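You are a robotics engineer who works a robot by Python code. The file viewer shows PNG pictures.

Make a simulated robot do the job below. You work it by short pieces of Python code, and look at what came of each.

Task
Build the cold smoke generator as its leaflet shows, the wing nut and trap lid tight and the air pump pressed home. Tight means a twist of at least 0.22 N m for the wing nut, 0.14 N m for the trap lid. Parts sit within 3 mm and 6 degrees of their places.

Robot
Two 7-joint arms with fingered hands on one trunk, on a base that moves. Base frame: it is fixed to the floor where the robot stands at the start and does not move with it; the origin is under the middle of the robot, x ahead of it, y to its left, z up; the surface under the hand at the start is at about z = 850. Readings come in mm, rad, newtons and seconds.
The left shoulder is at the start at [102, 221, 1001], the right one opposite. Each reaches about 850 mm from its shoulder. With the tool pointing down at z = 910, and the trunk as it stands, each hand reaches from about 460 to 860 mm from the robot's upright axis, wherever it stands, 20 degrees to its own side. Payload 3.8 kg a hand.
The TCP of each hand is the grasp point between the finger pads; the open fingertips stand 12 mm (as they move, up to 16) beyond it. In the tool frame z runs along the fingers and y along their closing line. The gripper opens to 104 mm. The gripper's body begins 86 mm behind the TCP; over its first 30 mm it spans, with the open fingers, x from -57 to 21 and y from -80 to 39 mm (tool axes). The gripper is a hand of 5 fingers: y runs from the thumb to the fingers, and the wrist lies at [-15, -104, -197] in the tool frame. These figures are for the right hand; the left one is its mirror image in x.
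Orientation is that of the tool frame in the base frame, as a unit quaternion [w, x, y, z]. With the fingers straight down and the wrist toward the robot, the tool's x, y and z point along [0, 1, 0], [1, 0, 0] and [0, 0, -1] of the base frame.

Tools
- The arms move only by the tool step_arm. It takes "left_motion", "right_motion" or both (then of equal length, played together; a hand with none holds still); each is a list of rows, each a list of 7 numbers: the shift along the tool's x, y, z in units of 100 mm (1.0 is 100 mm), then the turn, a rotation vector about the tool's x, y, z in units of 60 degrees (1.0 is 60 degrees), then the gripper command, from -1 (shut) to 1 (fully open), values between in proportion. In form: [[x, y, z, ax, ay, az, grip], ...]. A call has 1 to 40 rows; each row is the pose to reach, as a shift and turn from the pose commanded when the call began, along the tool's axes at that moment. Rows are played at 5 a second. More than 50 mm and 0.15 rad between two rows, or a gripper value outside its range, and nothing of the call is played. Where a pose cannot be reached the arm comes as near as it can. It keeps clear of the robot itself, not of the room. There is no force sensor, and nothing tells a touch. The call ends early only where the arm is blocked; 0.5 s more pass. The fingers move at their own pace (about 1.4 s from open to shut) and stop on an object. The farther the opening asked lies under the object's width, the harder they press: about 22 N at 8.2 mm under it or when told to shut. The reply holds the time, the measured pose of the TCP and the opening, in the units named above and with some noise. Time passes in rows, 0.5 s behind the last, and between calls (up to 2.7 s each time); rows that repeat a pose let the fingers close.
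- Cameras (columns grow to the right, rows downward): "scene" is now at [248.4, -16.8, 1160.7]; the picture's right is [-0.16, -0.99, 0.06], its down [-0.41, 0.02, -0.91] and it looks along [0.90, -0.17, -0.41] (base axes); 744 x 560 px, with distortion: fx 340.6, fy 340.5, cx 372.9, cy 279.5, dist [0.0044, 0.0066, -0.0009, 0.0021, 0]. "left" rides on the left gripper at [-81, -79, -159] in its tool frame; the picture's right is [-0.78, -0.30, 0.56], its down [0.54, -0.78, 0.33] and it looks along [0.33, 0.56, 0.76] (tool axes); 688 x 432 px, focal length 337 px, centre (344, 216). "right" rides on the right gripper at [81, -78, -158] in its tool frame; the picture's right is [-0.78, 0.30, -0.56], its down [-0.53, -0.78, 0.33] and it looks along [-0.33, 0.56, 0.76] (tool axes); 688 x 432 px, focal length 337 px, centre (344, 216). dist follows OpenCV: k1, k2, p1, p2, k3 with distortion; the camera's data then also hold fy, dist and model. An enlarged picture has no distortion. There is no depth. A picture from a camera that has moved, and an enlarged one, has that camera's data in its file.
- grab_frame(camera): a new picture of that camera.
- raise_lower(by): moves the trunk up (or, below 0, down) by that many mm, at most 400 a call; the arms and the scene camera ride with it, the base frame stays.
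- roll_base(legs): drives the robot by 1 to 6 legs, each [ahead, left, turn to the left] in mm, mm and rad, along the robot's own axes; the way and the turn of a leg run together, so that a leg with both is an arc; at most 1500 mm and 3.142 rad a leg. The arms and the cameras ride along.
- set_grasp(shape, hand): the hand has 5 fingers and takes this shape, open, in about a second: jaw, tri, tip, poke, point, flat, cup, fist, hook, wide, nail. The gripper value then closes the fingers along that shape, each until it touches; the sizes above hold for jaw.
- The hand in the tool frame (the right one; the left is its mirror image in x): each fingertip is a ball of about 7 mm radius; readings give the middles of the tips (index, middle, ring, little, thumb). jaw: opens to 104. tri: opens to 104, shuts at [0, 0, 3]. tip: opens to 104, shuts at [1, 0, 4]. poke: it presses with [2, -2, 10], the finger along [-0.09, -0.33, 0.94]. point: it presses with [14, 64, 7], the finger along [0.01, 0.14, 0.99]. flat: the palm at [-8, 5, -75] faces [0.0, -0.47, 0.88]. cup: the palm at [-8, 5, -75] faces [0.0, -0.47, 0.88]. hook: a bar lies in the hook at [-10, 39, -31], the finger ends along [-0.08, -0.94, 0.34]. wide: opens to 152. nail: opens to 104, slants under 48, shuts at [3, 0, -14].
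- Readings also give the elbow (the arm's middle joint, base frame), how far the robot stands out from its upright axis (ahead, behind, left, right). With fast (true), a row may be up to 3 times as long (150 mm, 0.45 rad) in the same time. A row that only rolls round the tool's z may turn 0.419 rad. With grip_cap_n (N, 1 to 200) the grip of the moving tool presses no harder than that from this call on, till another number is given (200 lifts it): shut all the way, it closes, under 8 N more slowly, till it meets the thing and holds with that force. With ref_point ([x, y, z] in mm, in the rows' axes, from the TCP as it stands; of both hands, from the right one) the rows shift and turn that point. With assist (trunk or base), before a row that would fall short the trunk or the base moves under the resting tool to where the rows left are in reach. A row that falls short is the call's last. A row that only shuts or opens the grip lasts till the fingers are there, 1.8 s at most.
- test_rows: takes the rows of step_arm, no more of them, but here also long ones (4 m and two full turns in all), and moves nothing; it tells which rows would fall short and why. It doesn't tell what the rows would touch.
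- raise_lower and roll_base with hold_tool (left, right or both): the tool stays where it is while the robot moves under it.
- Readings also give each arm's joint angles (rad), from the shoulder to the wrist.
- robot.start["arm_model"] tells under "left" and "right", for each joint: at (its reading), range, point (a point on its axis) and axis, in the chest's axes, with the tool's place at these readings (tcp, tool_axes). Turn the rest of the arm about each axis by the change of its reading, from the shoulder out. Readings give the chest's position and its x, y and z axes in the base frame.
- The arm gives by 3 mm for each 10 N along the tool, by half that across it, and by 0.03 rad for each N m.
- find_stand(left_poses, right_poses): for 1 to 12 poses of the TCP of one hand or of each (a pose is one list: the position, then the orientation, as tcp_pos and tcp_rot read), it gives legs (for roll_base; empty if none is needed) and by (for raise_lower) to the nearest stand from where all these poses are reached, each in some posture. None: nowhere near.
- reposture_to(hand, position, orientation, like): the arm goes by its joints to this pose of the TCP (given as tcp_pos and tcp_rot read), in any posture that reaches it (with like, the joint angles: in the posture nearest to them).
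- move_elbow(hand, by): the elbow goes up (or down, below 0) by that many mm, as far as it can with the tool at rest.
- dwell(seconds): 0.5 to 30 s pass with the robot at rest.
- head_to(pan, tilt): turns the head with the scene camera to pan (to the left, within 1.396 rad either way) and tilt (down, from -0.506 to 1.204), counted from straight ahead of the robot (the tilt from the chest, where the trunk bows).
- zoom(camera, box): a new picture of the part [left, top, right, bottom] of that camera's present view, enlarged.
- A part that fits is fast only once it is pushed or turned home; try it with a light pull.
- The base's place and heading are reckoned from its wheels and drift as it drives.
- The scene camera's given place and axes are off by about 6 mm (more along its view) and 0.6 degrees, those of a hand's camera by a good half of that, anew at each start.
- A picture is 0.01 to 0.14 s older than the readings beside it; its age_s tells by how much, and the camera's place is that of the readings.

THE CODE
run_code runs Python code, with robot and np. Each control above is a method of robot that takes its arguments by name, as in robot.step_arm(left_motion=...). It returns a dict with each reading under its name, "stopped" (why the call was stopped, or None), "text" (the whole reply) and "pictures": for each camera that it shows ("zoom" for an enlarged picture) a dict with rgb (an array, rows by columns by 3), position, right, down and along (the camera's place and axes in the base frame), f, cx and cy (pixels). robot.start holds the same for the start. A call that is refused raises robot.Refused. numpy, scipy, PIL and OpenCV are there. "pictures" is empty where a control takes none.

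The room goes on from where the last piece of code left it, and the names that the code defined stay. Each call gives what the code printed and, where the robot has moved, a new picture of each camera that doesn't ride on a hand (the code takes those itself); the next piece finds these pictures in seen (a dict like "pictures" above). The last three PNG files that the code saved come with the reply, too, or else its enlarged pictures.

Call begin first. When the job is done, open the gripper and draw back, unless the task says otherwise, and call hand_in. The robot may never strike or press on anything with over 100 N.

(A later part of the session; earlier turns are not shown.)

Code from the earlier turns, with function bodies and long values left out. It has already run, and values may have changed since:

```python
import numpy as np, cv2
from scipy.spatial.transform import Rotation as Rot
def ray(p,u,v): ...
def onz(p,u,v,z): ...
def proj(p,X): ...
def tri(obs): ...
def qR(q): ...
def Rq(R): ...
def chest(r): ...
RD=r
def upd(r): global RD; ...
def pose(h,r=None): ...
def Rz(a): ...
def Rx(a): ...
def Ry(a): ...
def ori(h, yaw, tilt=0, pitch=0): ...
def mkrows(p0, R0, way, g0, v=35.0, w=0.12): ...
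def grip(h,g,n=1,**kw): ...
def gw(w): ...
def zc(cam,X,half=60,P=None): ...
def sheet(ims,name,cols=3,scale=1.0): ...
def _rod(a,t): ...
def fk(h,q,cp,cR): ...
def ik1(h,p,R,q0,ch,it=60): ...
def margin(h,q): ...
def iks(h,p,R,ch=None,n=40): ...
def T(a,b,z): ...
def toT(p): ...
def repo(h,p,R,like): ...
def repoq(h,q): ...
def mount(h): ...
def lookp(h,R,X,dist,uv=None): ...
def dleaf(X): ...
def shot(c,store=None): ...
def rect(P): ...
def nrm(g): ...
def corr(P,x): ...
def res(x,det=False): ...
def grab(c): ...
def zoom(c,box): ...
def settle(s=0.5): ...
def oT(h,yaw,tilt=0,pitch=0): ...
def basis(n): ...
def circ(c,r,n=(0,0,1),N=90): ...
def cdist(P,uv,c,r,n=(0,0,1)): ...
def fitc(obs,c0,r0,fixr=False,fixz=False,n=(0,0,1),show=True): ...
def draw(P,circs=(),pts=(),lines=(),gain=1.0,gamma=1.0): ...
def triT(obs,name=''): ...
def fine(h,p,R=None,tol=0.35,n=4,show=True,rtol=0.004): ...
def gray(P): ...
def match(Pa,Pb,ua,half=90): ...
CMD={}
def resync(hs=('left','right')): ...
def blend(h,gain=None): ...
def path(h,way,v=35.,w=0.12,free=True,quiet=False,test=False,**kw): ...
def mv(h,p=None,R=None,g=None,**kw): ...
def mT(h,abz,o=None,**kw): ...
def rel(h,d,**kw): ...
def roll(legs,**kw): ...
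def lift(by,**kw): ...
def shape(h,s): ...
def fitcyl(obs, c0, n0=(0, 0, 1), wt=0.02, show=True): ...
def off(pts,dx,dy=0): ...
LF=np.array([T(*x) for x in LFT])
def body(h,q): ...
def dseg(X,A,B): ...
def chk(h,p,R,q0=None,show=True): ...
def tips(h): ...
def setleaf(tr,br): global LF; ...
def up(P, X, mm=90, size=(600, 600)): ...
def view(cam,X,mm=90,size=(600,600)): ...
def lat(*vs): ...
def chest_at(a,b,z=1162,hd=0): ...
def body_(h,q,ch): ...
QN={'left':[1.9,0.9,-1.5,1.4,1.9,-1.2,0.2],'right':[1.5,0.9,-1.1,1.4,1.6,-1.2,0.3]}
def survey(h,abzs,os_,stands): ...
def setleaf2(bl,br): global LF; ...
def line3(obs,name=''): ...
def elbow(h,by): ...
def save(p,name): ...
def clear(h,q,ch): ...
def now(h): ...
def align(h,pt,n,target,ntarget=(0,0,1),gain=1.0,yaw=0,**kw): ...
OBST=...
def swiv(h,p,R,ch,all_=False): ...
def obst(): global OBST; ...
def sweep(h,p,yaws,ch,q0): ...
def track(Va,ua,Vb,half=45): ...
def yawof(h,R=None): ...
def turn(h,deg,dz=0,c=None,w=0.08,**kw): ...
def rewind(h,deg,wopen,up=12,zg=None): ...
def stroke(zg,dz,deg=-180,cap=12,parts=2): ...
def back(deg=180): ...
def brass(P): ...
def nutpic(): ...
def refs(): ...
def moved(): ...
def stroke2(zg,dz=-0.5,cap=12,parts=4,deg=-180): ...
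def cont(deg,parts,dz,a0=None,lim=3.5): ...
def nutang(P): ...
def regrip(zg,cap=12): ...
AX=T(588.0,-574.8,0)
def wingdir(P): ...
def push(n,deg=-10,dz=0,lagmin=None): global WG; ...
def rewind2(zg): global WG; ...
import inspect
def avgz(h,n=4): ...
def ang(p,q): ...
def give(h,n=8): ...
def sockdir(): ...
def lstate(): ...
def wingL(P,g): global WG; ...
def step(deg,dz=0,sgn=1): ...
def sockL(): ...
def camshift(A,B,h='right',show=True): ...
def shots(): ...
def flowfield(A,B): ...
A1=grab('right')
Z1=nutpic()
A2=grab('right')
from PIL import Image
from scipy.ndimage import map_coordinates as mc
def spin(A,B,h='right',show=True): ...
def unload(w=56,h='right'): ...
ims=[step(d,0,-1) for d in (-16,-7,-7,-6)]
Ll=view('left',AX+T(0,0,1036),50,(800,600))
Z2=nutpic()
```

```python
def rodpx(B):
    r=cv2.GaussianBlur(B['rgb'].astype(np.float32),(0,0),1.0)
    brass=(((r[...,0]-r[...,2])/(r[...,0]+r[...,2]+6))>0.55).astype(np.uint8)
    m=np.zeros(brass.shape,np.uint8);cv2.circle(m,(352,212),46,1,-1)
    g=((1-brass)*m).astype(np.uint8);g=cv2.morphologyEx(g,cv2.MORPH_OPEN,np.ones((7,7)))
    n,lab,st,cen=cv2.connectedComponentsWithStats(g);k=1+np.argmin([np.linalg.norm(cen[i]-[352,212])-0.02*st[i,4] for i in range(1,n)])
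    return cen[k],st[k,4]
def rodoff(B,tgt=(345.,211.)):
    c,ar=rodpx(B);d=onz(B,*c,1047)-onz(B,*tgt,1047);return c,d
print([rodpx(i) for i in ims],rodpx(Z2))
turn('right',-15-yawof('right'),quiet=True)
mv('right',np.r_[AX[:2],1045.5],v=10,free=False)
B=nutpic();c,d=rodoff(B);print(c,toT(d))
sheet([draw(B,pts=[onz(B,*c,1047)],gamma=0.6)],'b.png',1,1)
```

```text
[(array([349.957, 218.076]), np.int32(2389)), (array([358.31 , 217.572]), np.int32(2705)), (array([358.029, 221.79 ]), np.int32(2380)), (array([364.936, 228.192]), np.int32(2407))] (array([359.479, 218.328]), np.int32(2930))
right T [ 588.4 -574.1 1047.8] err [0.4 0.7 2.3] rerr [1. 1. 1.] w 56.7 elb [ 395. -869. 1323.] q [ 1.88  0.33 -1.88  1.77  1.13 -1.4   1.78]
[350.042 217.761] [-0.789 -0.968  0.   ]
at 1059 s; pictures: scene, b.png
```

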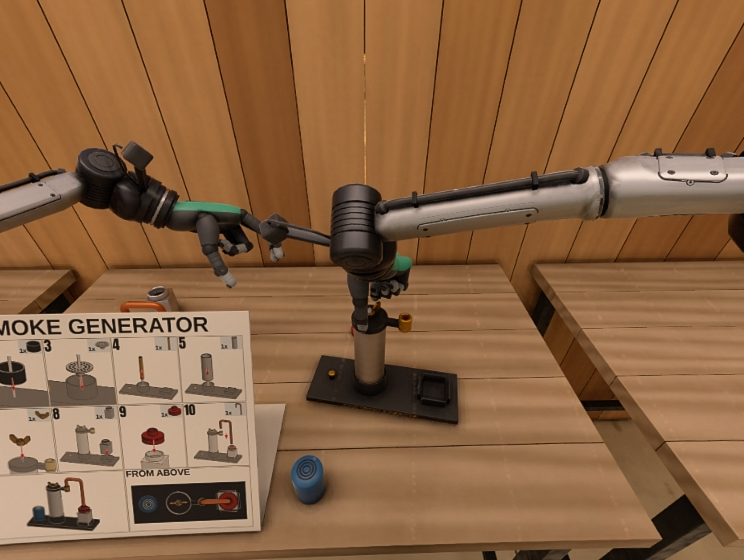

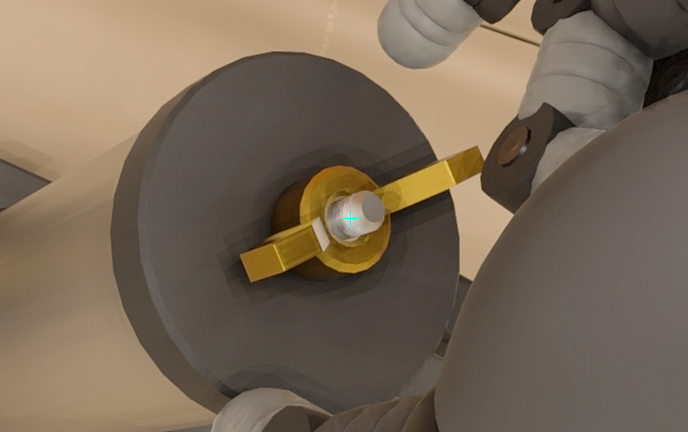

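```python
def centre(gain=0.8,tgt=(347.,209.)):
    c,d=rodoff(nutpic(),tgt);d[2]=0
    if np.linalg.norm(d)>0.4 and np.linalg.norm(d)<4: mv('right',CMD['right'][0]+gain*d,v=3,free=False,quiet=True)
    print('   rod px',c.round(0),'corr',toT(d).round(1))
centre(1.0);centre()
grip('right',gw(24));settle(0.5)
ims=[]
for d in (-14,-6,-5,-5,-5,-4):
    B=step(d,0,-1);ims.append(B);centre(0.6)
    if RD['right_fingertips'][4][0]<-5: break
Ll=view('left',AX+T(0,0,1036),50,(800,600))
unload();Z2=nutpic();print(wingL(Z2,-66))
sheet([draw(i,gamma=0.6) for i in (ims[-1],Z2,Ll)],'b.png',2,0.8)
```

```text
rod px [350. 218.] corr [-1.2 -0.7  0. ]
   rod px [349. 209.] corr [ 0.1 -0.3  0. ]
right w 24.1 [[0.7, 18.2, 3.1], [-7.1, -3.9, -47.7], [-23.9, -7.0, -55.6], [-36.9, -7.8, -62.5], [0.1, -17.8, 2.5]] [737.2, -364.0, 1046.4]
 yaw -29 wingR -56.2 (0.73) lead 27.2 sock [-0.   3.4] plate [0. 0.] rz -2 [0.1, 19.3, 4.1] [0.4, -19.4, 3.4]
   rod px [347. 213.] corr [-0.7  0.1  0. ]
 yaw -35 wingR -56.7 (0.73) lead 21.7 sock [-0.   3.3] plate [ 0. -0.] rz 4 [0.4, 20.5, 4.7] [-0.8, -20.1, 3.3]
   rod px [355. 212.] corr [-0.6 -1.4  0. ]
 yaw -40 wingR -58.2 (0.73) lead 18.2 sock [-0.   3.5] plate [ 0.1 -0. ] rz 7 [0.5, 17.6, 3.7] [-3.6, -18.0, 3.2]
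   rod px [356. 219.] corr [-1.8 -1.1  0. ]
 yaw -45 wingR -59.3 (0.74) lead 14.3 sock [-0.1  3.7] plate [ 0. -0.] rz 13 [1.5, 19.2, 4.1] [-4.1, -18.8, 1.9]
   rod px [358. 218.] corr [-1.7 -1.3  0. ]
 yaw -50 wingR -63.8 (0.74) lead 13.8 sock [-0.2  4. ] plate [-0.   0.1] rz 14 [1.5, 19.2, 4.1] [-4.3, -18.7, 2.3]
   rod px [358. 217.] corr [-1.7 -1.2  0. ]
 yaw -54 wingR -67.9 (0.74) lead 13.9 sock [-0.2  5.1] plate [0. 0.] rz 13 [2.2, 18.3, 4.0] [-4.4, -20.0, 2.8]
   rod px [346. 223.] corr [-1.8  1.3  0. ]
right w 57.4 [[-0.8, 35.9, 3.6], [-9.2, -3.5, -47.1], [-25.3, -7.8, -54.7], [-36.6, -7.6, -62.1], [0.7, -36.5, 1.8]] [732.9, -368.0, 1047.1]
   spring -17.2 mrad -> 0.57 N m
(array([-0.1,  4.2]), array([ 0., -0.]))
(np.float64(-64.980050849603), np.float32(0.785935))
at 1071 s; pictures: scene, b.png
```

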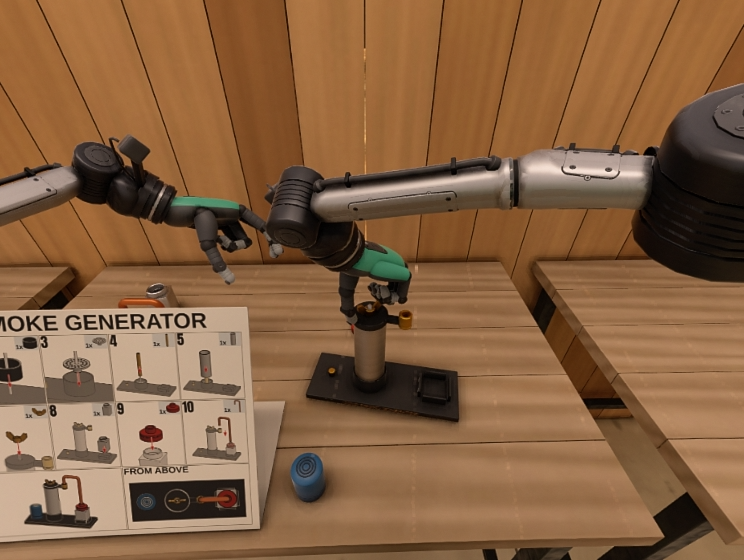

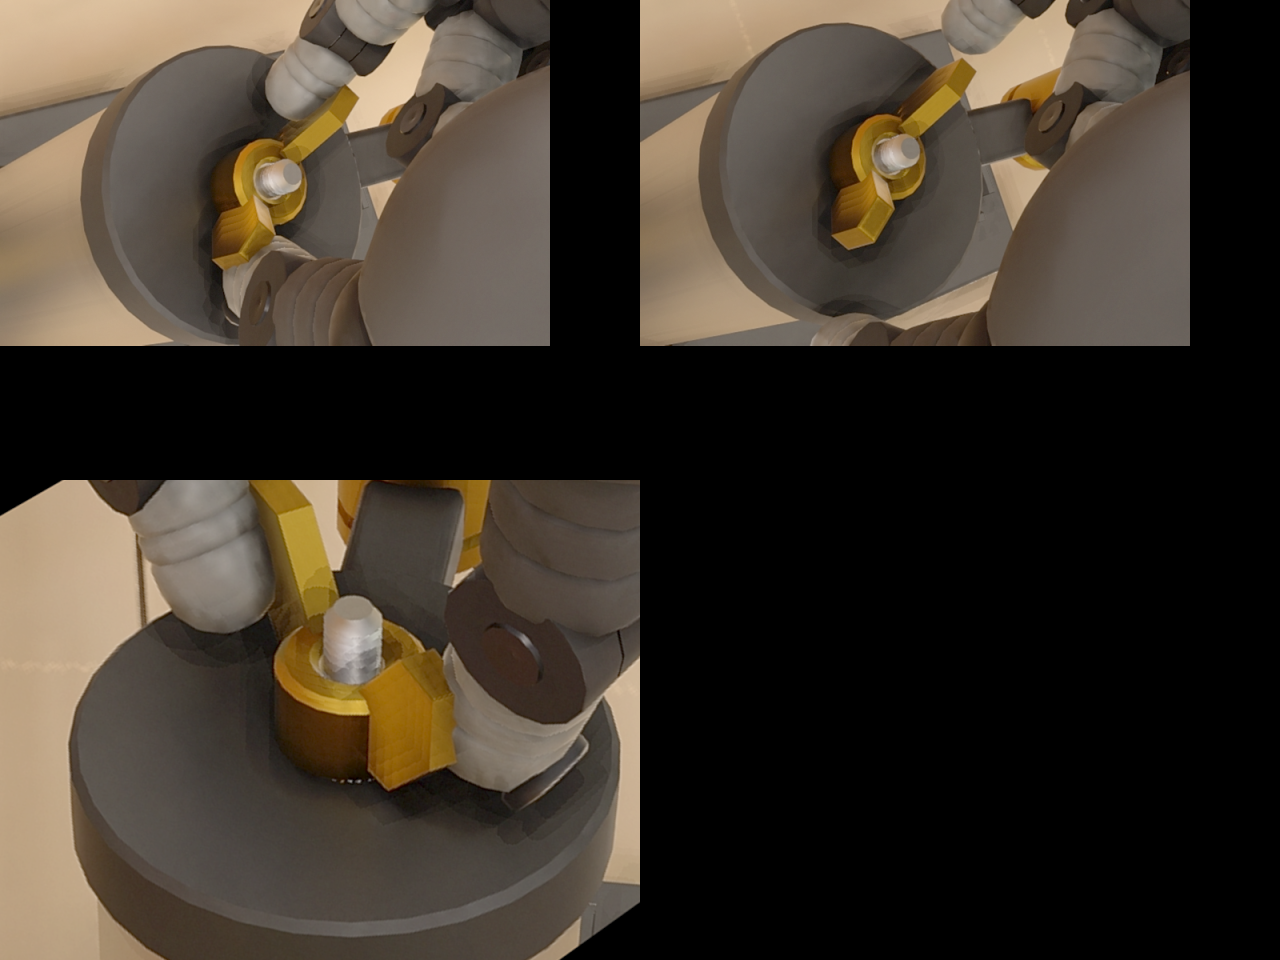

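```python
mv('right',np.r_[AX[:2],1095.],v=10,free=False,quiet=True)
shape('right','tri');grip('right',gw(78))
turn('right',-16-yawof('right'),quiet=True)
ims=[sockL()]
mv('right',np.r_[AX[:2],1028.],v=10,free=False)
grip('right',gw(60));grip('right',-1,grip_cap_n=22)
print(moved())
for k in range(6):
    turn('right',2,quiet=True,w=0.02);m=moved();p1,R1_=pose('right');er=toT(Rot.from_matrix(R1_@CMD['right'][1].T).as_rotvec())
    print(k,m,'rz %.0f'%(er[2]*1000),RD['right_fingertips'][0],RD['right_fingertips'][4])
    if np.linalg.norm(m[1])>1.5 or m[0][1]<2.0: break
ims.append(view('left',AX+T(0,0,1040),110,(700,700)))
sheet([draw(i,gamma=0.6) for i in ims],'b.png',2,0.8)
```

```text
right w 77.1 [[8.0, 46.2, 3.9], [-8.5, 46.5, 4.8], [-25.4, -7.0, -55.9], [-36.6, -7.6, -62.1], [0.2, -45.3, 2.8]] [737.2, -362.8, 1097.9]
   sockdir -103.3 rod [ 586.2 -575.9] scene (array([-0.1,  4.3]), array([ 0.1, -0. ]))
right T [ 587.8 -576.  1030.1] err [-0.2 -1.2  2.1] rerr [-2.  1. -1.] w 77.5 elb [ 395. -865. 1313.] q [ 1.8   0.32 -1.88  1.75  1.06 -1.41  1.81]
right w 59.5 [[8.1, 35.6, 4.0], [-8.5, 37.9, 3.9], [-24.4, -6.8, -56.1], [-36.6, -7.6, -62.1], [0.5, -38.1, 2.9]] [738.1, -364.1, 1030.6]
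right w 47.9 [[9.4, 29.8, 4.1], [-9.1, 29.6, 5.7], [-24.4, -6.8, -56.1], [-35.8, -8.3, -60.9], [2.1, -35.2, 3.6]] [738.4, -362.6, 1032.4]
(array([0. , 3.5]), array([0.2, 0.1]))
0 (array([-0.1,  2.2]), array([0.2, 0.3])) rz -3 [7.7, 16.0, 2.4] [2.4, -15.0, 0.0]
1 (array([-0.3,  2.2]), array([0.2, 0. ])) rz 7 [7.5, 4.7, 2.4] [1.8, -6.7, -1.9]
2 (array([-0.6,  1.2]), array([0.2, 0. ])) rz 8 [9.7, 5.8, 4.0] [3.2, -5.1, 0.5]
at 1084 s; pictures: scene, b.png
```

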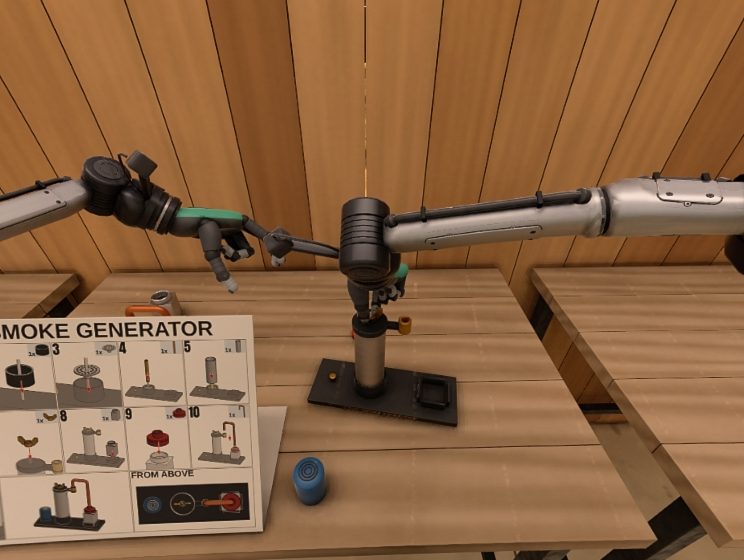

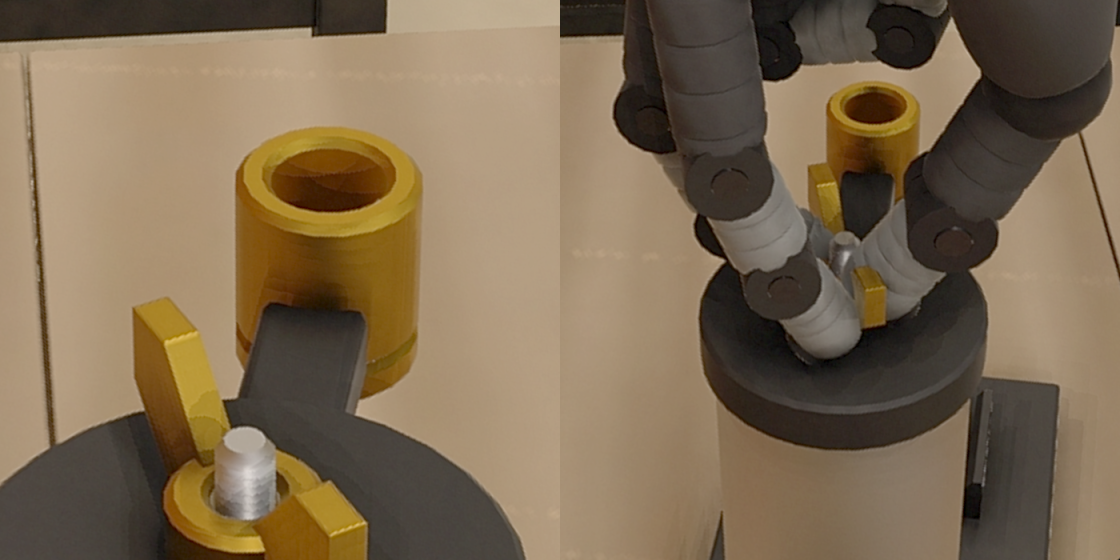

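```python
print(toT(pose('right')[0]))
mv('right',np.r_[AX[:2],1043.],v=8,free=False)
grip('right',gw(70))
mv('right',np.r_[AX[:2],1046.],v=8,free=False)
B=nutpic();print(wingL(B,-65),moved())
mv('right',np.r_[AX[:2],1100.],v=10,free=False,quiet=True)
ims=[sockL(),view('left',AX+T(0,0,1030),90,(700,700)),B,view('scene',AX+T(0,0,950),240,(700,700))]
sheet([draw(i,gamma=0.6) for i in ims],'b.png',2,0.8)
```

```text
[ 584.86  -570.328 1044.5  ]
right T [ 586.3 -571.1 1043.6] err [-1.7  3.7  0.6] rerr [6. 8. 8.] w 3.4 elb [ 392. -877. 1317.] q [ 1.82  0.36 -1.85  1.79  1.07 -1.36  1.7 ]
right w 67.8 [[8.1, 42.9, 4.1], [-9.2, 42.3, 4.1], [-25.0, -7.9, -55.2], [-36.0, -7.9, -62.4], [0.2, -43.0, 2.8]] [738.4, -362.4, 1045.2]
right T [ 588.7 -575.3 1046.9] err [ 0.7 -0.5  0.9] rerr [1. 5. 0.] w 67.8 elb [ 392. -879. 1318.] q [ 1.83  0.36 -1.85  1.78  1.08 -1.37  1.69]
(np.float64(-78.5302181651402), np.float32(0.76928073)) (array([-0.1,  1.7]), array([ 0.3, -0. ]))
   sockdir -99.6 rod [ 587.1 -577. ] scene (array([-0.1,  1.6]), array([ 0.2, -0. ]))
at 1089 s; pictures: scene, b.png
```

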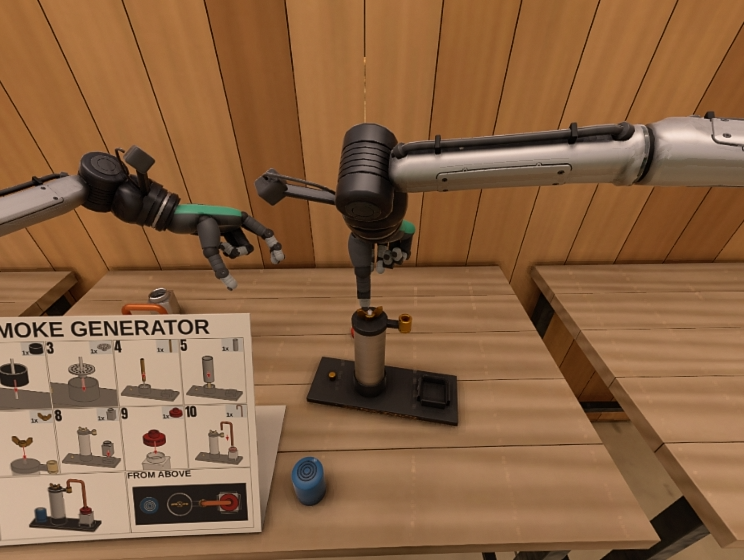

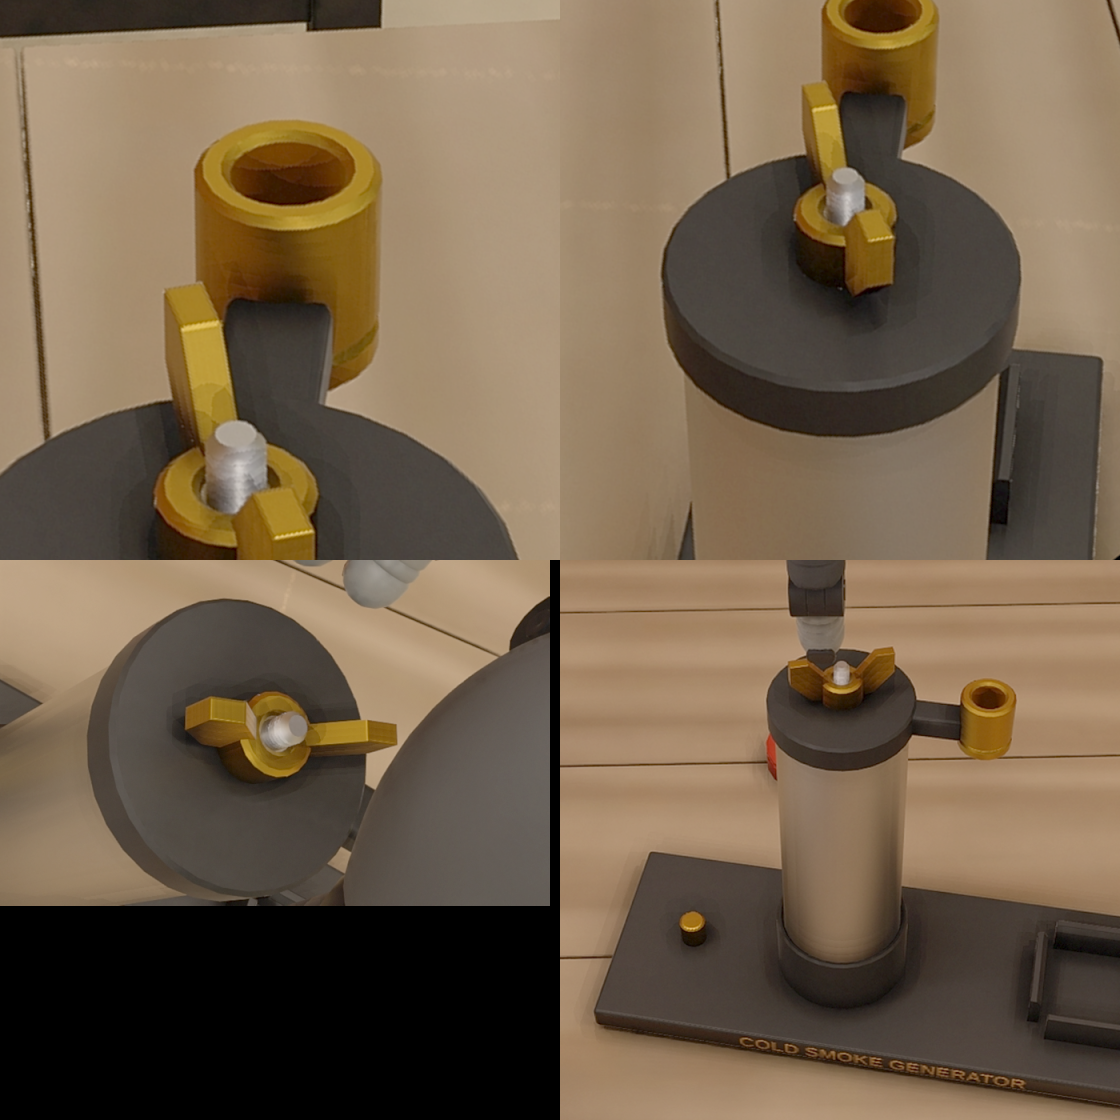

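```python
shape('right','tip');grip('right',gw(24),grip_cap_n=200)
turn('right',137-yawof('right'),w=0.14,quiet=True)
mv('right',np.r_[AX[:2],1066.],v=10,free=False,quiet=True)
print(wingL(nutpic(),101))
mv('right',np.r_[AX[:2],1046.],v=5,free=False)
centre(1.0)
REF=refs();ims=[]
for d in (-9,-5,-4,-4):
    B=step(d,0,-1);ims.append(B)
    if RD['right_fingertips'][4][0]<-3.8: break
unload();Z2=nutpic();print(wingL(Z2,100))
mv('right',np.r_[AX[:2],1110.],v=10,free=False,quiet=True)
sheet([draw(i,gamma=0.6) for i in (ims[-1],Z2)],'b.png',2,0.8)
```

```text
right w 21.3 [[1.0, 18.4, 3.8], [-7.9, -3.6, -46.5], [-25.0, -6.5, -56.1], [-36.0, -7.9, -62.4], [-0.7, -20.3, 3.8]] [738.4, -364.1, 1102.1]
(np.float64(101.86988232787526), np.float32(0.71545243))
right T [ 587.7 -574.1 1048.1] err [-0.3  0.7  2.1] rerr [ 3.  3. -6.] w 22.0 elb [ 405. -825. 1242.] q [ 1.53  0.18 -1.46  0.89  2.09 -1.65 -1.65]
   rod px [344. 210.] corr [-0.1 -0.6  0. ]
 yaw 128 wingR 100.9 (0.72) lead 27.1 sock [0.1 0. ] plate [ 0.  -0.1] rz 3 [0.6, 19.1, 4.6] [-0.7, -20.3, 3.8]
 yaw 123 wingR 100.6 (0.72) lead 22.4 sock [0. 0.] plate [ 0.1 -0. ] rz 0 [0.6, 19.1, 4.6] [-0.8, -21.2, 3.1]
 yaw 119 wingR 98.9 (0.71) lead 20.1 sock [-0.1  0.1] plate [-0.1  0. ] rz 7 [0.8, 17.4, 3.0] [-3.2, -19.1, 2.4]
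 yaw 115 wingR 98.1 (0.72) lead 16.9 sock [-0.   0.1] plate [-0. -0.] rz 3 [1.0, 18.6, 4.0] [-4.9, -17.3, 1.9]
right w 56.6 [[0.4, 35.0, 4.4], [-9.1, -4.5, -47.2], [-24.2, -7.4, -54.7], [-35.3, -7.3, -61.4], [0.6, -36.0, 3.1]] [737.6, -363.5, 1048.1]
   spring -6.6 mrad -> 0.22 N m
(array([0.1, 0.1]), array([ 0.1, -0. ]))
(np.float64(101.55588467112777), np.float32(0.8043951))
at 1105 s; pictures: scene, b.png
```

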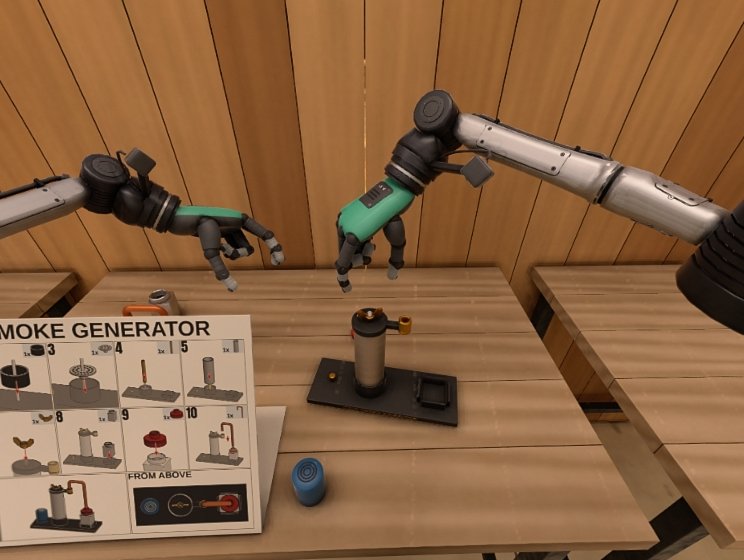

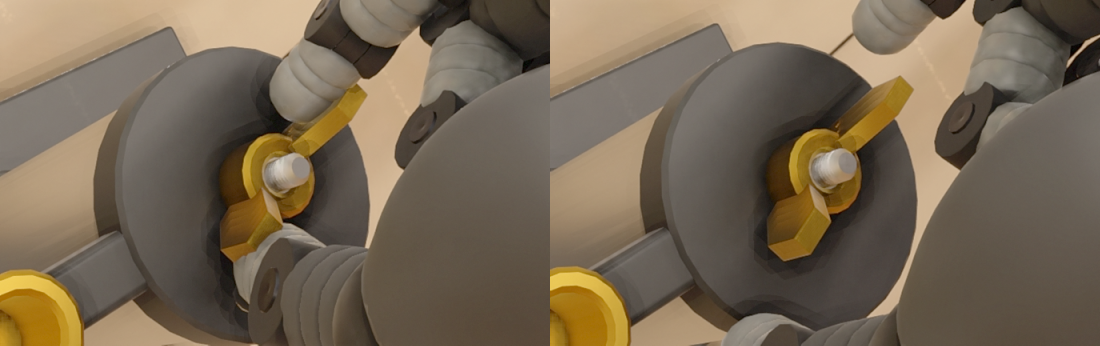

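```python
turn('right',137-yawof('right'),w=0.14,quiet=True)
grip('right',gw(25))
mv('right',np.r_[AX[:2],1045.5],v=8,free=False)
centre(1.0)
ims=[]
for d in (-12,-6,-5,-4):
    B=step(d,0,-1);ims.append(B)
    if RD['right_fingertips'][4][0]<-5.8: break
unload();Z2=nutpic();print(wingL(Z2,100))
mv('right',np.r_[AX[:2],1130.],v=12,free=False,quiet=True)
sheet([draw(i,gamma=0.6) for i in (ims[-1],Z2,sockL())],'b.png',3,0.7)
```

```text
right w 25.7 [[-0.6, 19.2, 4.1], [-9.5, -2.5, -46.9], [-24.5, -6.8, -56.2], [-35.3, -7.3, -61.4], [1.2, -18.6, 3.3]] [737.6, -362.2, 1112.7]
right T [ 586.8 -576.2 1048.5] err [-1.2 -1.4  3. ] rerr [ 6.  4. -1.] w 25.9 elb [ 402. -824. 1242.] q [ 1.51  0.18 -1.44  0.9   2.08 -1.66 -1.65]
   rod px [350. 217.] corr [1.3 0.  0. ]
 yaw 125 wingR 100.5 (0.73) lead 24.5 sock [0.1 0.1] plate [-0.  0.] rz 3 [0.8, 20.1, 4.3] [-0.7, -21.2, 4.0]
 yaw 119 wingR 99.1 (0.72) lead 19.9 sock [0.1 0.3] plate [ 0.1 -0.1] rz 11 [1.7, 18.0, 4.3] [-2.9, -18.2, 1.9]
 yaw 114 wingR 98.0 (0.72) lead 16.0 sock [0.1 0.3] plate [ 0.1 -0.1] rz 11 [1.7, 18.0, 4.3] [-4.0, -19.1, 2.5]
 yaw 110 wingR 96.7 (0.71) lead 13.3 sock [-0.   0.4] plate [ 0.  -0.1] rz 11 [1.8, 18.1, 3.9] [-6.1, -19.4, 1.8]
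right w 56.5 [[0.4, 34.4, 4.1], [-9.1, -4.4, -47.1], [-24.7, -6.5, -54.7], [-37.0, -7.8, -62.1], [0.3, -36.7, 2.4]] [738.3, -363.3, 1049.4]
   spring -13.3 mrad -> 0.44 N m
(array([0.1, 0.4]), array([ 0.1, -0. ]))
(np.float64(100.70375988363547), np.float32(0.8050031))
   sockdir -100.3 rod [ 587.1 -576.9] scene (array([0.1, 0.5]), array([0.1, 0.1]))
at 1118 s; pictures: scene, b.png
```

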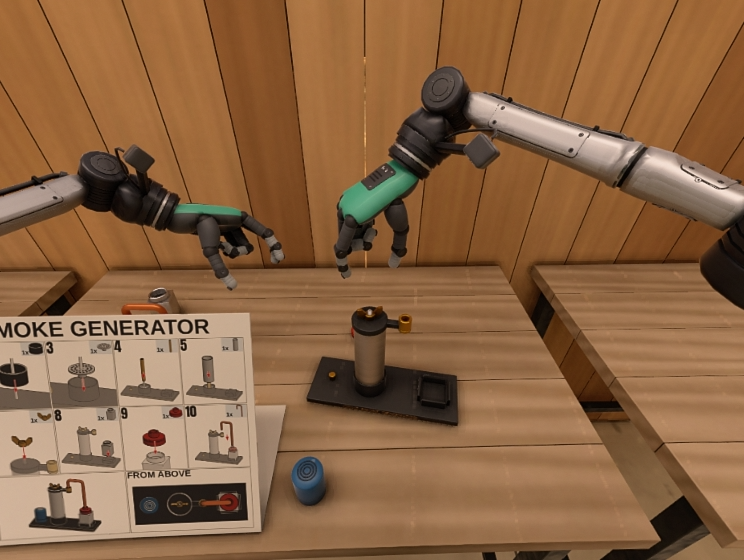

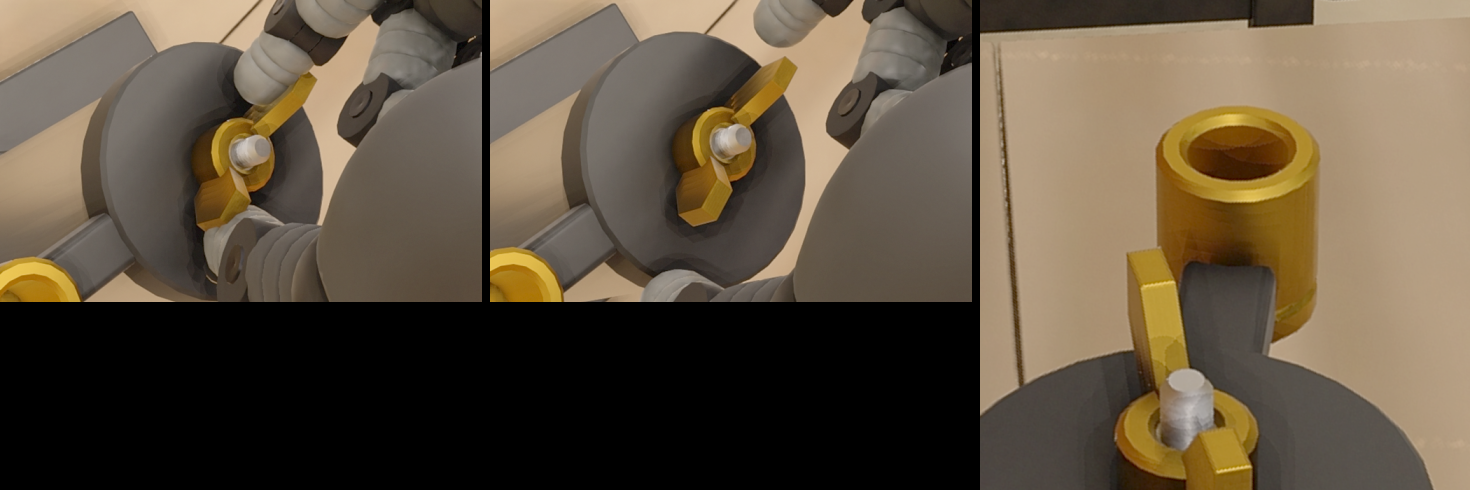

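```python
Z=zoom('scene',[0,400,260,540]);save(draw(Z),'a.png')
J=zoom('scene',[110,270,200,330]);save(draw(J,gamma=0.7),'b.png')
print(OBST)
```

```text
{'tube': ((np.float64(585.969183513754), np.float64(-576.4202183925291), 862), (np.float64(585.969183513754), np.float64(-576.4202183925291), 1015), 30), 'rod': ((np.float64(585.969183513754), np.float64(-576.4202183925291), 862), (np.float64(585.969183513754), np.float64(-576.4202183925291), 1049), 3), 'sock': ((np.float64(575.969183513754), np.float64(-631.4202183925291), 1020), (np.float64(575.969183513754), np.float64(-631.4202183925291), 1036), 12)}
at 1118 s; pictures: a.png, b.png
```

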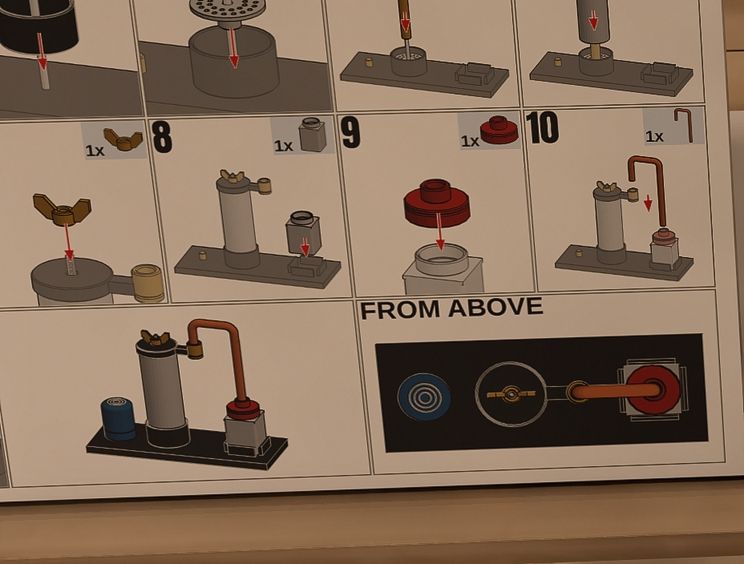

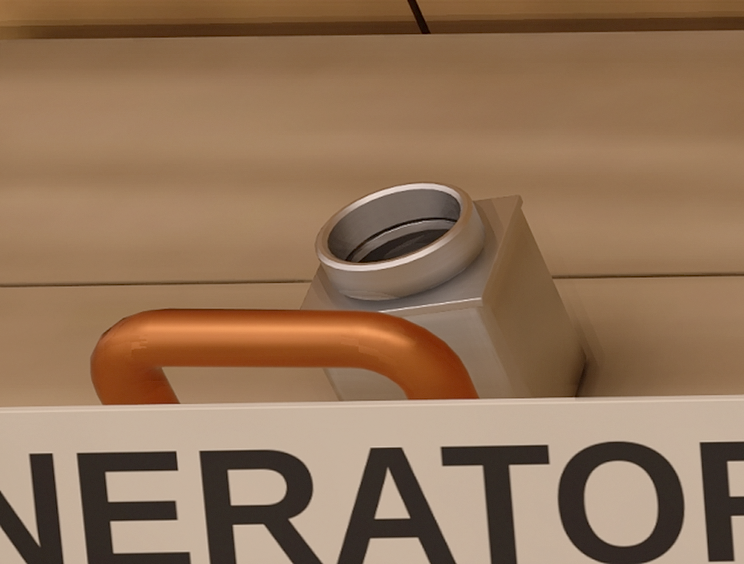

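```python
for z in (900,906,912):
    c=[onz(J,*uv,z) for uv in ((300,309),(482,300),(522,198))];print(z,[toT(x).round(1) for x in c],ang(c[1],c[0]),ang(c[1],c[2]))
print(toT(onz(J,587,345,850)))
nk,_=fitc([(J,[(317,245),(340,212),(390,190),(440,184),(470,200),(465,228),(420,255),(360,269),(328,262)])],T(790,-115,917),19,fixz=True)
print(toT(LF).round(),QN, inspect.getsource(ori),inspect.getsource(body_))
print([toT(onz(J,*uv,1040)).round() for uv in ((125,345),(430,345))])
```

```text
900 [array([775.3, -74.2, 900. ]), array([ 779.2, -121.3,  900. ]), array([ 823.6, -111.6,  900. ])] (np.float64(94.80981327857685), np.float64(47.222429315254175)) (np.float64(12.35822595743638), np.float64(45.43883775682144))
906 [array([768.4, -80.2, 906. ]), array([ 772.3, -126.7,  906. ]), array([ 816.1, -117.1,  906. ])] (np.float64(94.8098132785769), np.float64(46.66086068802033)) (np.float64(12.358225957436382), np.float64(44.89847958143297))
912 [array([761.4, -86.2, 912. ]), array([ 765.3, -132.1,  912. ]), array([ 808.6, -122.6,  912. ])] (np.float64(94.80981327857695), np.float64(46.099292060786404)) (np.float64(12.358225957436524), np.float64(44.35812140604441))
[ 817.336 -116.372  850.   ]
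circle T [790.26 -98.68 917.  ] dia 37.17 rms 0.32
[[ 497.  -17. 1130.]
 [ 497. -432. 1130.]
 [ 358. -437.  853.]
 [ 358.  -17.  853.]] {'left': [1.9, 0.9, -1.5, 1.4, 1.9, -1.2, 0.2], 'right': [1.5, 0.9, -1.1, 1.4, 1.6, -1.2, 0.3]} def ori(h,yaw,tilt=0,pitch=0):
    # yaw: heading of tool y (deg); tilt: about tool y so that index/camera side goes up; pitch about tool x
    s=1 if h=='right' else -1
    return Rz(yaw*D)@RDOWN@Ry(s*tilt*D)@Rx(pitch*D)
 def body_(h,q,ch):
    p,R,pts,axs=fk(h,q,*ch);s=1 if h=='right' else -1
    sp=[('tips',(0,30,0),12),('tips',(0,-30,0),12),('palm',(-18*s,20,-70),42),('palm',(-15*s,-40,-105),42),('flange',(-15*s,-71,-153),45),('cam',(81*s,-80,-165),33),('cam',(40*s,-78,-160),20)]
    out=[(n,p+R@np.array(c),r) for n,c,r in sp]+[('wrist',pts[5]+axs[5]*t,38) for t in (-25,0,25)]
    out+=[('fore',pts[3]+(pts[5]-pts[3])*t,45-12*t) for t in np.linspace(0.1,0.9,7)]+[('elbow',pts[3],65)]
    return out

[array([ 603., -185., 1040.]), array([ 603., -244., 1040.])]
at 1118 s; pictures: none, as the robot has not moved
```

```python
OBST['pipe1']=((625,-170,860),(625,-170,1040),8);OBST['pipe2']=((625,-170,1040),(625,-238,1040),8)
def best(h,p,R,ch):
    out=[]
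    for q0 in ([QN[h]] if h=='left' else [QN[h],np.array([1.5,0.4,-1.5,1.0,1.9,-0.9,-0.5])]):
        q,ok=ik1(h,p,R,np.array(q0),ch,60)
        if not ok: continue
        for sg in (1,-1):
            qq=q.copy();prev=None
            for k in range(10):
                if margin(h,qq).min()>0.1 and abs(qq[3])>0.35:
                    dl,ob=clear(h,qq,ch);out.append((min(dl[0],ob[0]),dl,ob,qq.round(2)))
                pp,RR,pts,axs=fk(h,qq,*ch);J_=np.vstack([np.cross(axs,pp-pts).T/200,axs.T]);nv=np.linalg.svd(J_)[2][-1]
                if prev is None: nv=nv*np.sign(nv[2])*sg
                elif nv@prev<0: nv=-nv
                prev=nv;qq,ok=ik1(h,p,R,qq+0.25*nv,ch,10)
                if not ok: break
        break
    return (max(out,key=lambda x:x[0]),min(x[0] for x in out)) if out else None
pj=T(793,-98,895)
import time;t0=time.time()
for st in ((55,-110,1162,0),(55,-110,1100,0),(55,-30,1100,0),(55,-110,1162,-15),(55,-110,1230,0),(55,30,1130,-15)):
    for o in ((8,0,0),(-82,0,0),(-82,20,0),(-82,-20,0),(-82,40,0),(-82,-40,0),(8,0,20),(8,0,-20),(8,20,0)):
        b=best('left',pj,oT('left',*o),chest_at(*st))
        if b: print(st,o,b[0][1:],b[1])
print(time.time()-t0)
for st in ((100,-395,1235,27),(100,-395,1300,27),(100,-300,1280,27)):
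    for o in ((8,0,0),(98,0,0),(98,20,0),(8,0,20),(8,0,-20),(8,20,0)):
        b=best('right',pj,oT('right',*o),chest_at(*st))
        if b: print('R',st,o,b[0][1:],b[1])
```

```text
(55, -110, 1162, 0) (-82, -40, 0) ((62, 'fore'), (87, 'cam', 'pipe1'), array([ 1.44,  0.24, -1.39,  0.87,  1.46, -0.59, -1.15])) 2
(55, -110, 1162, 0) (8, 0, -20) ((3, 'fore'), (8, 'wrist', 'pipe1'), array([ 1.37,  0.09, -1.33,  0.92,  0.27, -1.03,  1.22])) -39
(55, -110, 1162, 0) (8, 20, 0) ((39, 'fore'), (66, 'cam', 'pipe1'), array([ 1.51,  0.13, -1.42,  0.7 ,  1.1 , -0.81,  0.93])) 0
(55, -110, 1100, 0) (8, 0, 0) ((12, 'fore'), (38, 'wrist', 'pipe1'), array([ 1.68,  0.01, -1.3 ,  0.71,  0.81, -1.23,  0.88])) -24
(55, -110, 1100, 0) (-82, -20, 0) ((59, 'fore'), (94, 'cam', 'pipe1'), array([ 1.73,  0.1 , -1.41,  0.54,  1.84, -1.01, -1.23])) 11
(55, -110, 1100, 0) (-82, -40, 0) ((87, 'fore'), (87, 'cam', 'pipe1'), array([ 1.62,  0.37, -1.4 ,  1.13,  1.36, -0.69, -0.92])) 8
(55, -110, 1100, 0) (8, 0, -20) ((17, 'fore'), (11, 'cam', 'pipe2'), array([ 1.86,  0.19, -1.84,  1.16,  0.72, -1.06,  1.48])) -20
(55, -110, 1100, 0) (8, 20, 0) ((68, 'fore'), (66, 'cam', 'pipe1'), array([ 1.67,  0.27, -1.41,  0.99,  1.07, -0.97,  1.07])) 17
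(55, -30, 1100, 0) (-82, -40, 0) ((92, 'fore'), (87, 'cam', 'pipe1'), array([ 1.73,  0.15, -1.6 ,  0.95,  1.44, -0.6 , -0.81])) 52
(55, -30, 1100, 0) (8, 0, -20) ((17, 'fore'), (11, 'cam', 'pipe2'), array([ 1.83, -0.09, -1.85,  0.87,  0.78, -1.06,  1.45])) -5
(55, -30, 1100, 0) (8, 20, 0) ((68, 'fore'), (66, 'cam', 'pipe1'), array([ 1.76,  0.02, -1.59,  0.75,  1.2 , -0.91,  1.13])) 45
(55, -110, 1162, -15) (8, 0, 0) ((32, 'fore'), (38, 'wrist', 'pipe1'), array([ 1.47,  0.45, -1.34,  1.02,  0.78, -1.21,  1.05])) -7
(55, -110, 1162, -15) (-82, -20, 0) ((85, 'fore'), (94, 'cam', 'pipe1'), array([ 1.53,  0.58, -1.48,  0.9 ,  1.83, -0.84, -1.11])) 7
(55, -110, 1162, -15) (-82, -40, 0) ((88, 'fore'), (87, 'cam', 'pipe1'), array([ 1.57,  0.75, -1.67,  1.3 ,  1.36, -0.46, -0.74])) 37
(55, -110, 1162, -15) (8, 0, -20) ((24, 'fore'), (11, 'cam', 'pipe2'), array([ 1.66,  0.55, -1.85,  1.33,  0.54, -1.08,  1.62])) -7
(55, -110, 1162, -15) (8, 20, 0) ((70, 'fore'), (66, 'cam', 'pipe1'), array([ 1.7 ,  0.65, -1.83,  1.2 ,  1.16, -0.74,  1.33])) 36
(55, -110, 1230, 0) (-82, -40, 0) ((19, 'fore'), (87, 'cam', 'pipe1'), array([ 1.31, -0.01, -1.39,  0.36,  1.86, -0.52, -1.67])) 4
(55, -110, 1230, 0) (8, 0, -20) ((-27, 'fore'), (10, 'wrist', 'pipe1'), array([ 1.28, -0.1 , -1.46,  0.49,  0.29, -0.76,  1.3 ])) -33
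(55, 30, 1130, -15) (8, 0, 0) ((27, 'fore'), (38, 'wrist', 'pipe1'), array([ 1.67, -0.04, -1.5 ,  0.49,  0.92, -1.18,  1.05])) 12
(55, 30, 1130, -15) (-82, -20, 0) ((109, 'fore'), (94, 'cam', 'pipe1'), array([ 1.65,  0.22, -1.5 ,  0.65,  1.74, -0.86, -0.95])) 67
(55, 30, 1130, -15) (-82, -40, 0) ((108, 'fore'), (87, 'cam', 'pipe1'), array([ 1.7 ,  0.41, -1.71,  1.12,  1.21, -0.55, -0.45])) 70
(55, 30, 1130, -15) (8, 0, -20) ((36, 'fore'), (11, 'cam', 'pipe2'), array([ 1.75,  0.13, -1.87,  0.98,  0.7 , -1.16,  1.59])) 1
(55, 30, 1130, -15) (8, 20, 0) ((91, 'fore'), (66, 'cam', 'pipe1'), array([ 1.78,  0.29, -1.82,  0.97,  1.19, -0.86,  1.43])) 64
3.975196361541748
R (100, -300, 1280, 27) (8, 0, -20) ((-6, 'fore'), (-19, 'fore', 'pipe1'), array([ 1.36,  0.19, -1.98,  0.83,  0.48, -0.84,  1.75])) -40
R (100, -300, 1280, 27) (8, 20, 0) ((14, 'elbow'), (15, 'wrist', 'pipe2'), array([ 1.4 ,  0.28, -1.95,  0.72,  1.3 , -0.49,  1.23])) -41
at 1118 s; pictures: none, as the robot has not moved
```

```python
print(RD['stands out'],toT(RD['robot x, y, heading']),RD['robot x, y, heading'][2])
for st in ((45,-60,1100,0),(45,-60,1130,-8),(45,-30,1130,-12),(45,-60,1162,-12),(45,0,1130,-12)):
    for o in ((-82,-25,0),(-82,-30,0)):
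        r_=[best('left',pj+[0,0,dz],oT('left',*o),chest_at(*st)) for dz in (0,100,220)]
        print(st,o,[None if b is None else (b[0][0],b[1]) for b in r_],None if r_[0] is None else r_[0][0][3])
ph=T(567,-692,905)
for st in ((45,-730,1162,0),(45,-850,1162,0),(45,-850,1230,0),(45,-850,1100,0),(90,-680,1200,-20)):
    for o in ((-10,-25,0),(-10,-30,0)):
        r_=[best('left',ph+[0,0,dz],oT('left',*o),chest_at(*st)) for dz in (0,100,220)]
        print(st,o,[None if b is None else (b[0][2],b[1]) for b in r_],None if r_[0] is None else r_[0][0][3])
```

```text
[628.0, 391.0, 500.0, 376.0] [  94.138 -578.256    0.311] 0.311
(45, -60, 1100, 0) (-82, -25, 0) [(56, 36), None, None] [ 1.73 -0.05 -1.41  0.42  1.79 -0.92 -1.25]
(45, -60, 1100, 0) (-82, -30, 0) [(77, 37), (63, 26), None] [ 1.71  0.08 -1.46  0.68  1.7  -0.8  -1.11]
(45, -60, 1130, -8) (-82, -25, 0) [(84, 28), (84, 22), None] [ 1.63  0.26 -1.48  0.73  1.75 -0.82 -1.09]
(45, -60, 1130, -8) (-82, -30, 0) [(89, 28), (87, 22), (123, 38)] [ 1.56  0.32 -1.35  0.88  1.5  -0.79 -1.  ]
(45, -30, 1130, -12) (-82, -25, 0) [(91, 41), (97, 34), (119, 61)] [ 1.64  0.33 -1.51  0.82  1.7  -0.79 -0.98]
(45, -30, 1130, -12) (-82, -30, 0) [(89, 43), (98, 34), (127, 38)] [ 1.65  0.39 -1.55  0.95  1.6  -0.7  -0.89]
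(45, -60, 1162, -12) (-82, -25, 0) [(80, 28), (92, 22), (131, 55)] [ 1.54  0.34 -1.49  0.73  1.77 -0.77 -1.13]
(45, -60, 1162, -12) (-82, -30, 0) [(85, 29), (94, 22), (127, 35)] [ 1.46  0.4  -1.36  0.87  1.52 -0.73 -1.03]
(45, 0, 1130, -12) (-82, -25, 0) [(91, 52), (96, 41), None] [ 1.65  0.23 -1.5   0.7   1.7  -0.79 -0.99]
(45, 0, 1130, -12) (-82, -30, 0) [(89, 52), (99, 40), (127, 59)] [ 1.65  0.29 -1.56  0.85  1.6  -0.7  -0.88]
(45, -730, 1162, 0) (-10, -25, 0) [((35, 'palm', 'sock'), 28), ((33, 'palm', 'sock'), 33), ((88, 'tips', 'sock'), 88)] [ 1.88  0.33 -1.94  1.78  0.92 -1.44  1.27]
(45, -730, 1162, 0) (-10, -30, 0) [((41, 'palm', 'sock'), 27), ((38, 'palm', 'sock'), 38), ((88, 'tips', 'sock'), 88)] [ 1.88  0.27 -1.96  1.74  0.92 -1.5   1.25]
(45, -850, 1162, 0) (-10, -25, 0) [((35, 'palm', 'sock'), 35), ((33, 'palm', 'sock'), 33), ((88, 'tips', 'sock'), 88)] [ 1.86  0.73 -1.95  2.    0.79 -1.37  1.12]
(45, -850, 1162, 0) (-10, -30, 0) [((41, 'palm', 'sock'), 41), ((38, 'palm', 'sock'), 38), ((88, 'tips', 'sock'), 88)] [ 1.87  0.67 -1.97  1.98  0.77 -1.44  1.12]
(45, -850, 1230, 0) (-10, -25, 0) [((35, 'palm', 'sock'), 35), ((33, 'palm', 'sock'), 33), ((88, 'tips', 'sock'), 88)] [ 1.66  0.66 -2.    1.85  0.66 -1.27  1.18]
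(45, -850, 1230, 0) (-10, -30, 0) [((41, 'palm', 'sock'), 41), ((38, 'palm', 'sock'), 38), ((88, 'tips', 'sock'), 88)] [ 1.66  0.6  -2.02  1.83  0.64 -1.34  1.18]
(45, -850, 1100, 0) (-10, -25, 0) [((35, 'palm', 'sock'), 24), ((33, 'palm', 'sock'), 33), ((88, 'tips', 'sock'), 88)] [ 2.05  0.79 -1.86  2.11  0.92 -1.48  1.07]
(45, -850, 1100, 0) (-10, -30, 0) [((41, 'palm', 'sock'), 25), ((38, 'palm', 'sock'), 38), ((88, 'tips', 'sock'), 88)] [ 2.06  0.74 -1.88  2.1   0.89 -1.54  1.07]
(90, -680, 1200, -20) (-10, -25, 0) [((35, 'palm', 'sock'), -51), ((33, 'palm', 'sock'), 8), ((88, 'tips', 'sock'), 88)] [ 1.9   0.54 -2.13  2.03  0.94 -1.56  1.63]
(90, -680, 1200, -20) (-10, -30, 0) [((41, 'palm', 'sock'), -41), ((38, 'palm', 'sock'), 38), ((88, 'tips', 'sock'), 88)] [ 1.89  0.47 -2.15  1.98  0.96 -1.61  1.6 ]
at 1118 s; pictures: none, as the robot has not moved
```

```python
rel('left',(0,0,130));now('left')
rel('right',(0,0,100))
turn('right',40-yawof('right'),w=0.14,quiet=True)
for p,o in (((540,-780,1420),(30,0,-40)),((540,-780,1420),(30,30,0)),((540,-780,1420),(30,0,40))):
    print(p,o);chk('right',T(*p),oT('right',*o))
for p,o in (((620,-330,1380),(-60,-25,0)),((620,-330,1380),(-35,20,0)),((620,-330,1330),(-70,-30,0))):
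    print(p,o);chk('left',T(*p),oT('left',*o))
```

```text
left T [ 640.9 -392.3 1221.2] err [-0.3 -0.9  0.2] rerr [ 1.  1. -1.] w 75.8 elb [ 323. -154. 1290.] q [ 1.71  0.89 -1.42  1.19  2.31 -1.3  -0.08]
   clear ((138, 'tips'), (208, 'tips', 'pipe2'))
right T [ 587.8 -574.9 1233.9] err [-0.2 -0.1  3.9] rerr [ 2.  4. -2.] w 56.3 elb [ 395. -864. 1324.] q [ 1.8   0.3  -1.34  1.05  2.17 -1.6  -1.04]
(540, -780, 1420) (30, 0, -40)
ik True [ 2.28  1.39 -1.48  2.09  1.67 -0.85  0.38] m 0.42 elb [  174. -1084.  1316.] wr [ 368. -896. 1504.] leaf (437, 'tips') {'tube': (399, 'tips'), 'rod': (398, 'tips'), 'sock': (372, 'tips'), 'pipe1': (702, 'tips'), 'pipe2': (648, 'tips')}
(540, -780, 1420) (30, 30, 0)
ik True [ 2.2   0.96 -1.44  1.35  2.24 -1.54  0.3 ] m 0.47 elb [  269. -1024.  1374.] wr [ 505. -929. 1583.] leaf (431, 'tips') {'tube': (401, 'tips'), 'rod': (397, 'tips'), 'sock': (379, 'tips'), 'pipe1': (679, 'tips'), 'pipe2': (623, 'tips')}
(540, -780, 1420) (30, 0, 40)
ik False [ 2.58  0.15 -2.56  0.69  2.66 -2.   -0.28] m 0.01 elb [ 297. -830. 1491.] wr [ 586. -770. 1638.] leaf (413, 'tips') {'tube': (374, 'tips'), 'rod': (370, 'tips'), 'sock': (350, 'tips'), 'pipe1': (667, 'tips'), 'pipe2': (610, 'tips')}
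(620, -330, 1380) (-60, -25, 0)
ik True [ 2.16  0.95 -1.43  1.46  1.8  -1.42 -0.58] m 0.58 elb [ 279. -141. 1369.] wr [ 507. -274. 1565.] leaf (256, 'tips') {'tube': (380, 'tips'), 'rod': (378, 'tips'), 'sock': (412, 'tips'), 'pipe1': (341, 'tips'), 'pipe2': (325, 'tips')}
(620, -330, 1380) (-35, 20, 0)
ik True [ 2.11  0.8  -1.44  0.99  2.11 -1.62 -0.1 ] m 0.39 elb [ 311. -172. 1375.] wr [ 581. -203. 1560.] leaf (243, 'elbow') {'tube': (390, 'tips'), 'rod': (388, 'tips'), 'sock': (423, 'tips'), 'pipe1': (347, 'tips'), 'pipe2': (329, 'tips')}
(620, -330, 1330) (-70, -30, 0)
ik True [ 2.03  1.08 -1.4   1.62  1.83 -1.29 -0.76] m 0.72 elb [ 263. -117. 1336.] wr [ 504. -261. 1508.] leaf (214, 'tips') {'tube': (334, 'tips'), 'rod': (333, 'tips'), 'sock': (370, 'tips'), 'pipe1': (292, 'tips'), 'pipe2': (274, 'tips')}
at 1124 s; pictures: scene
```

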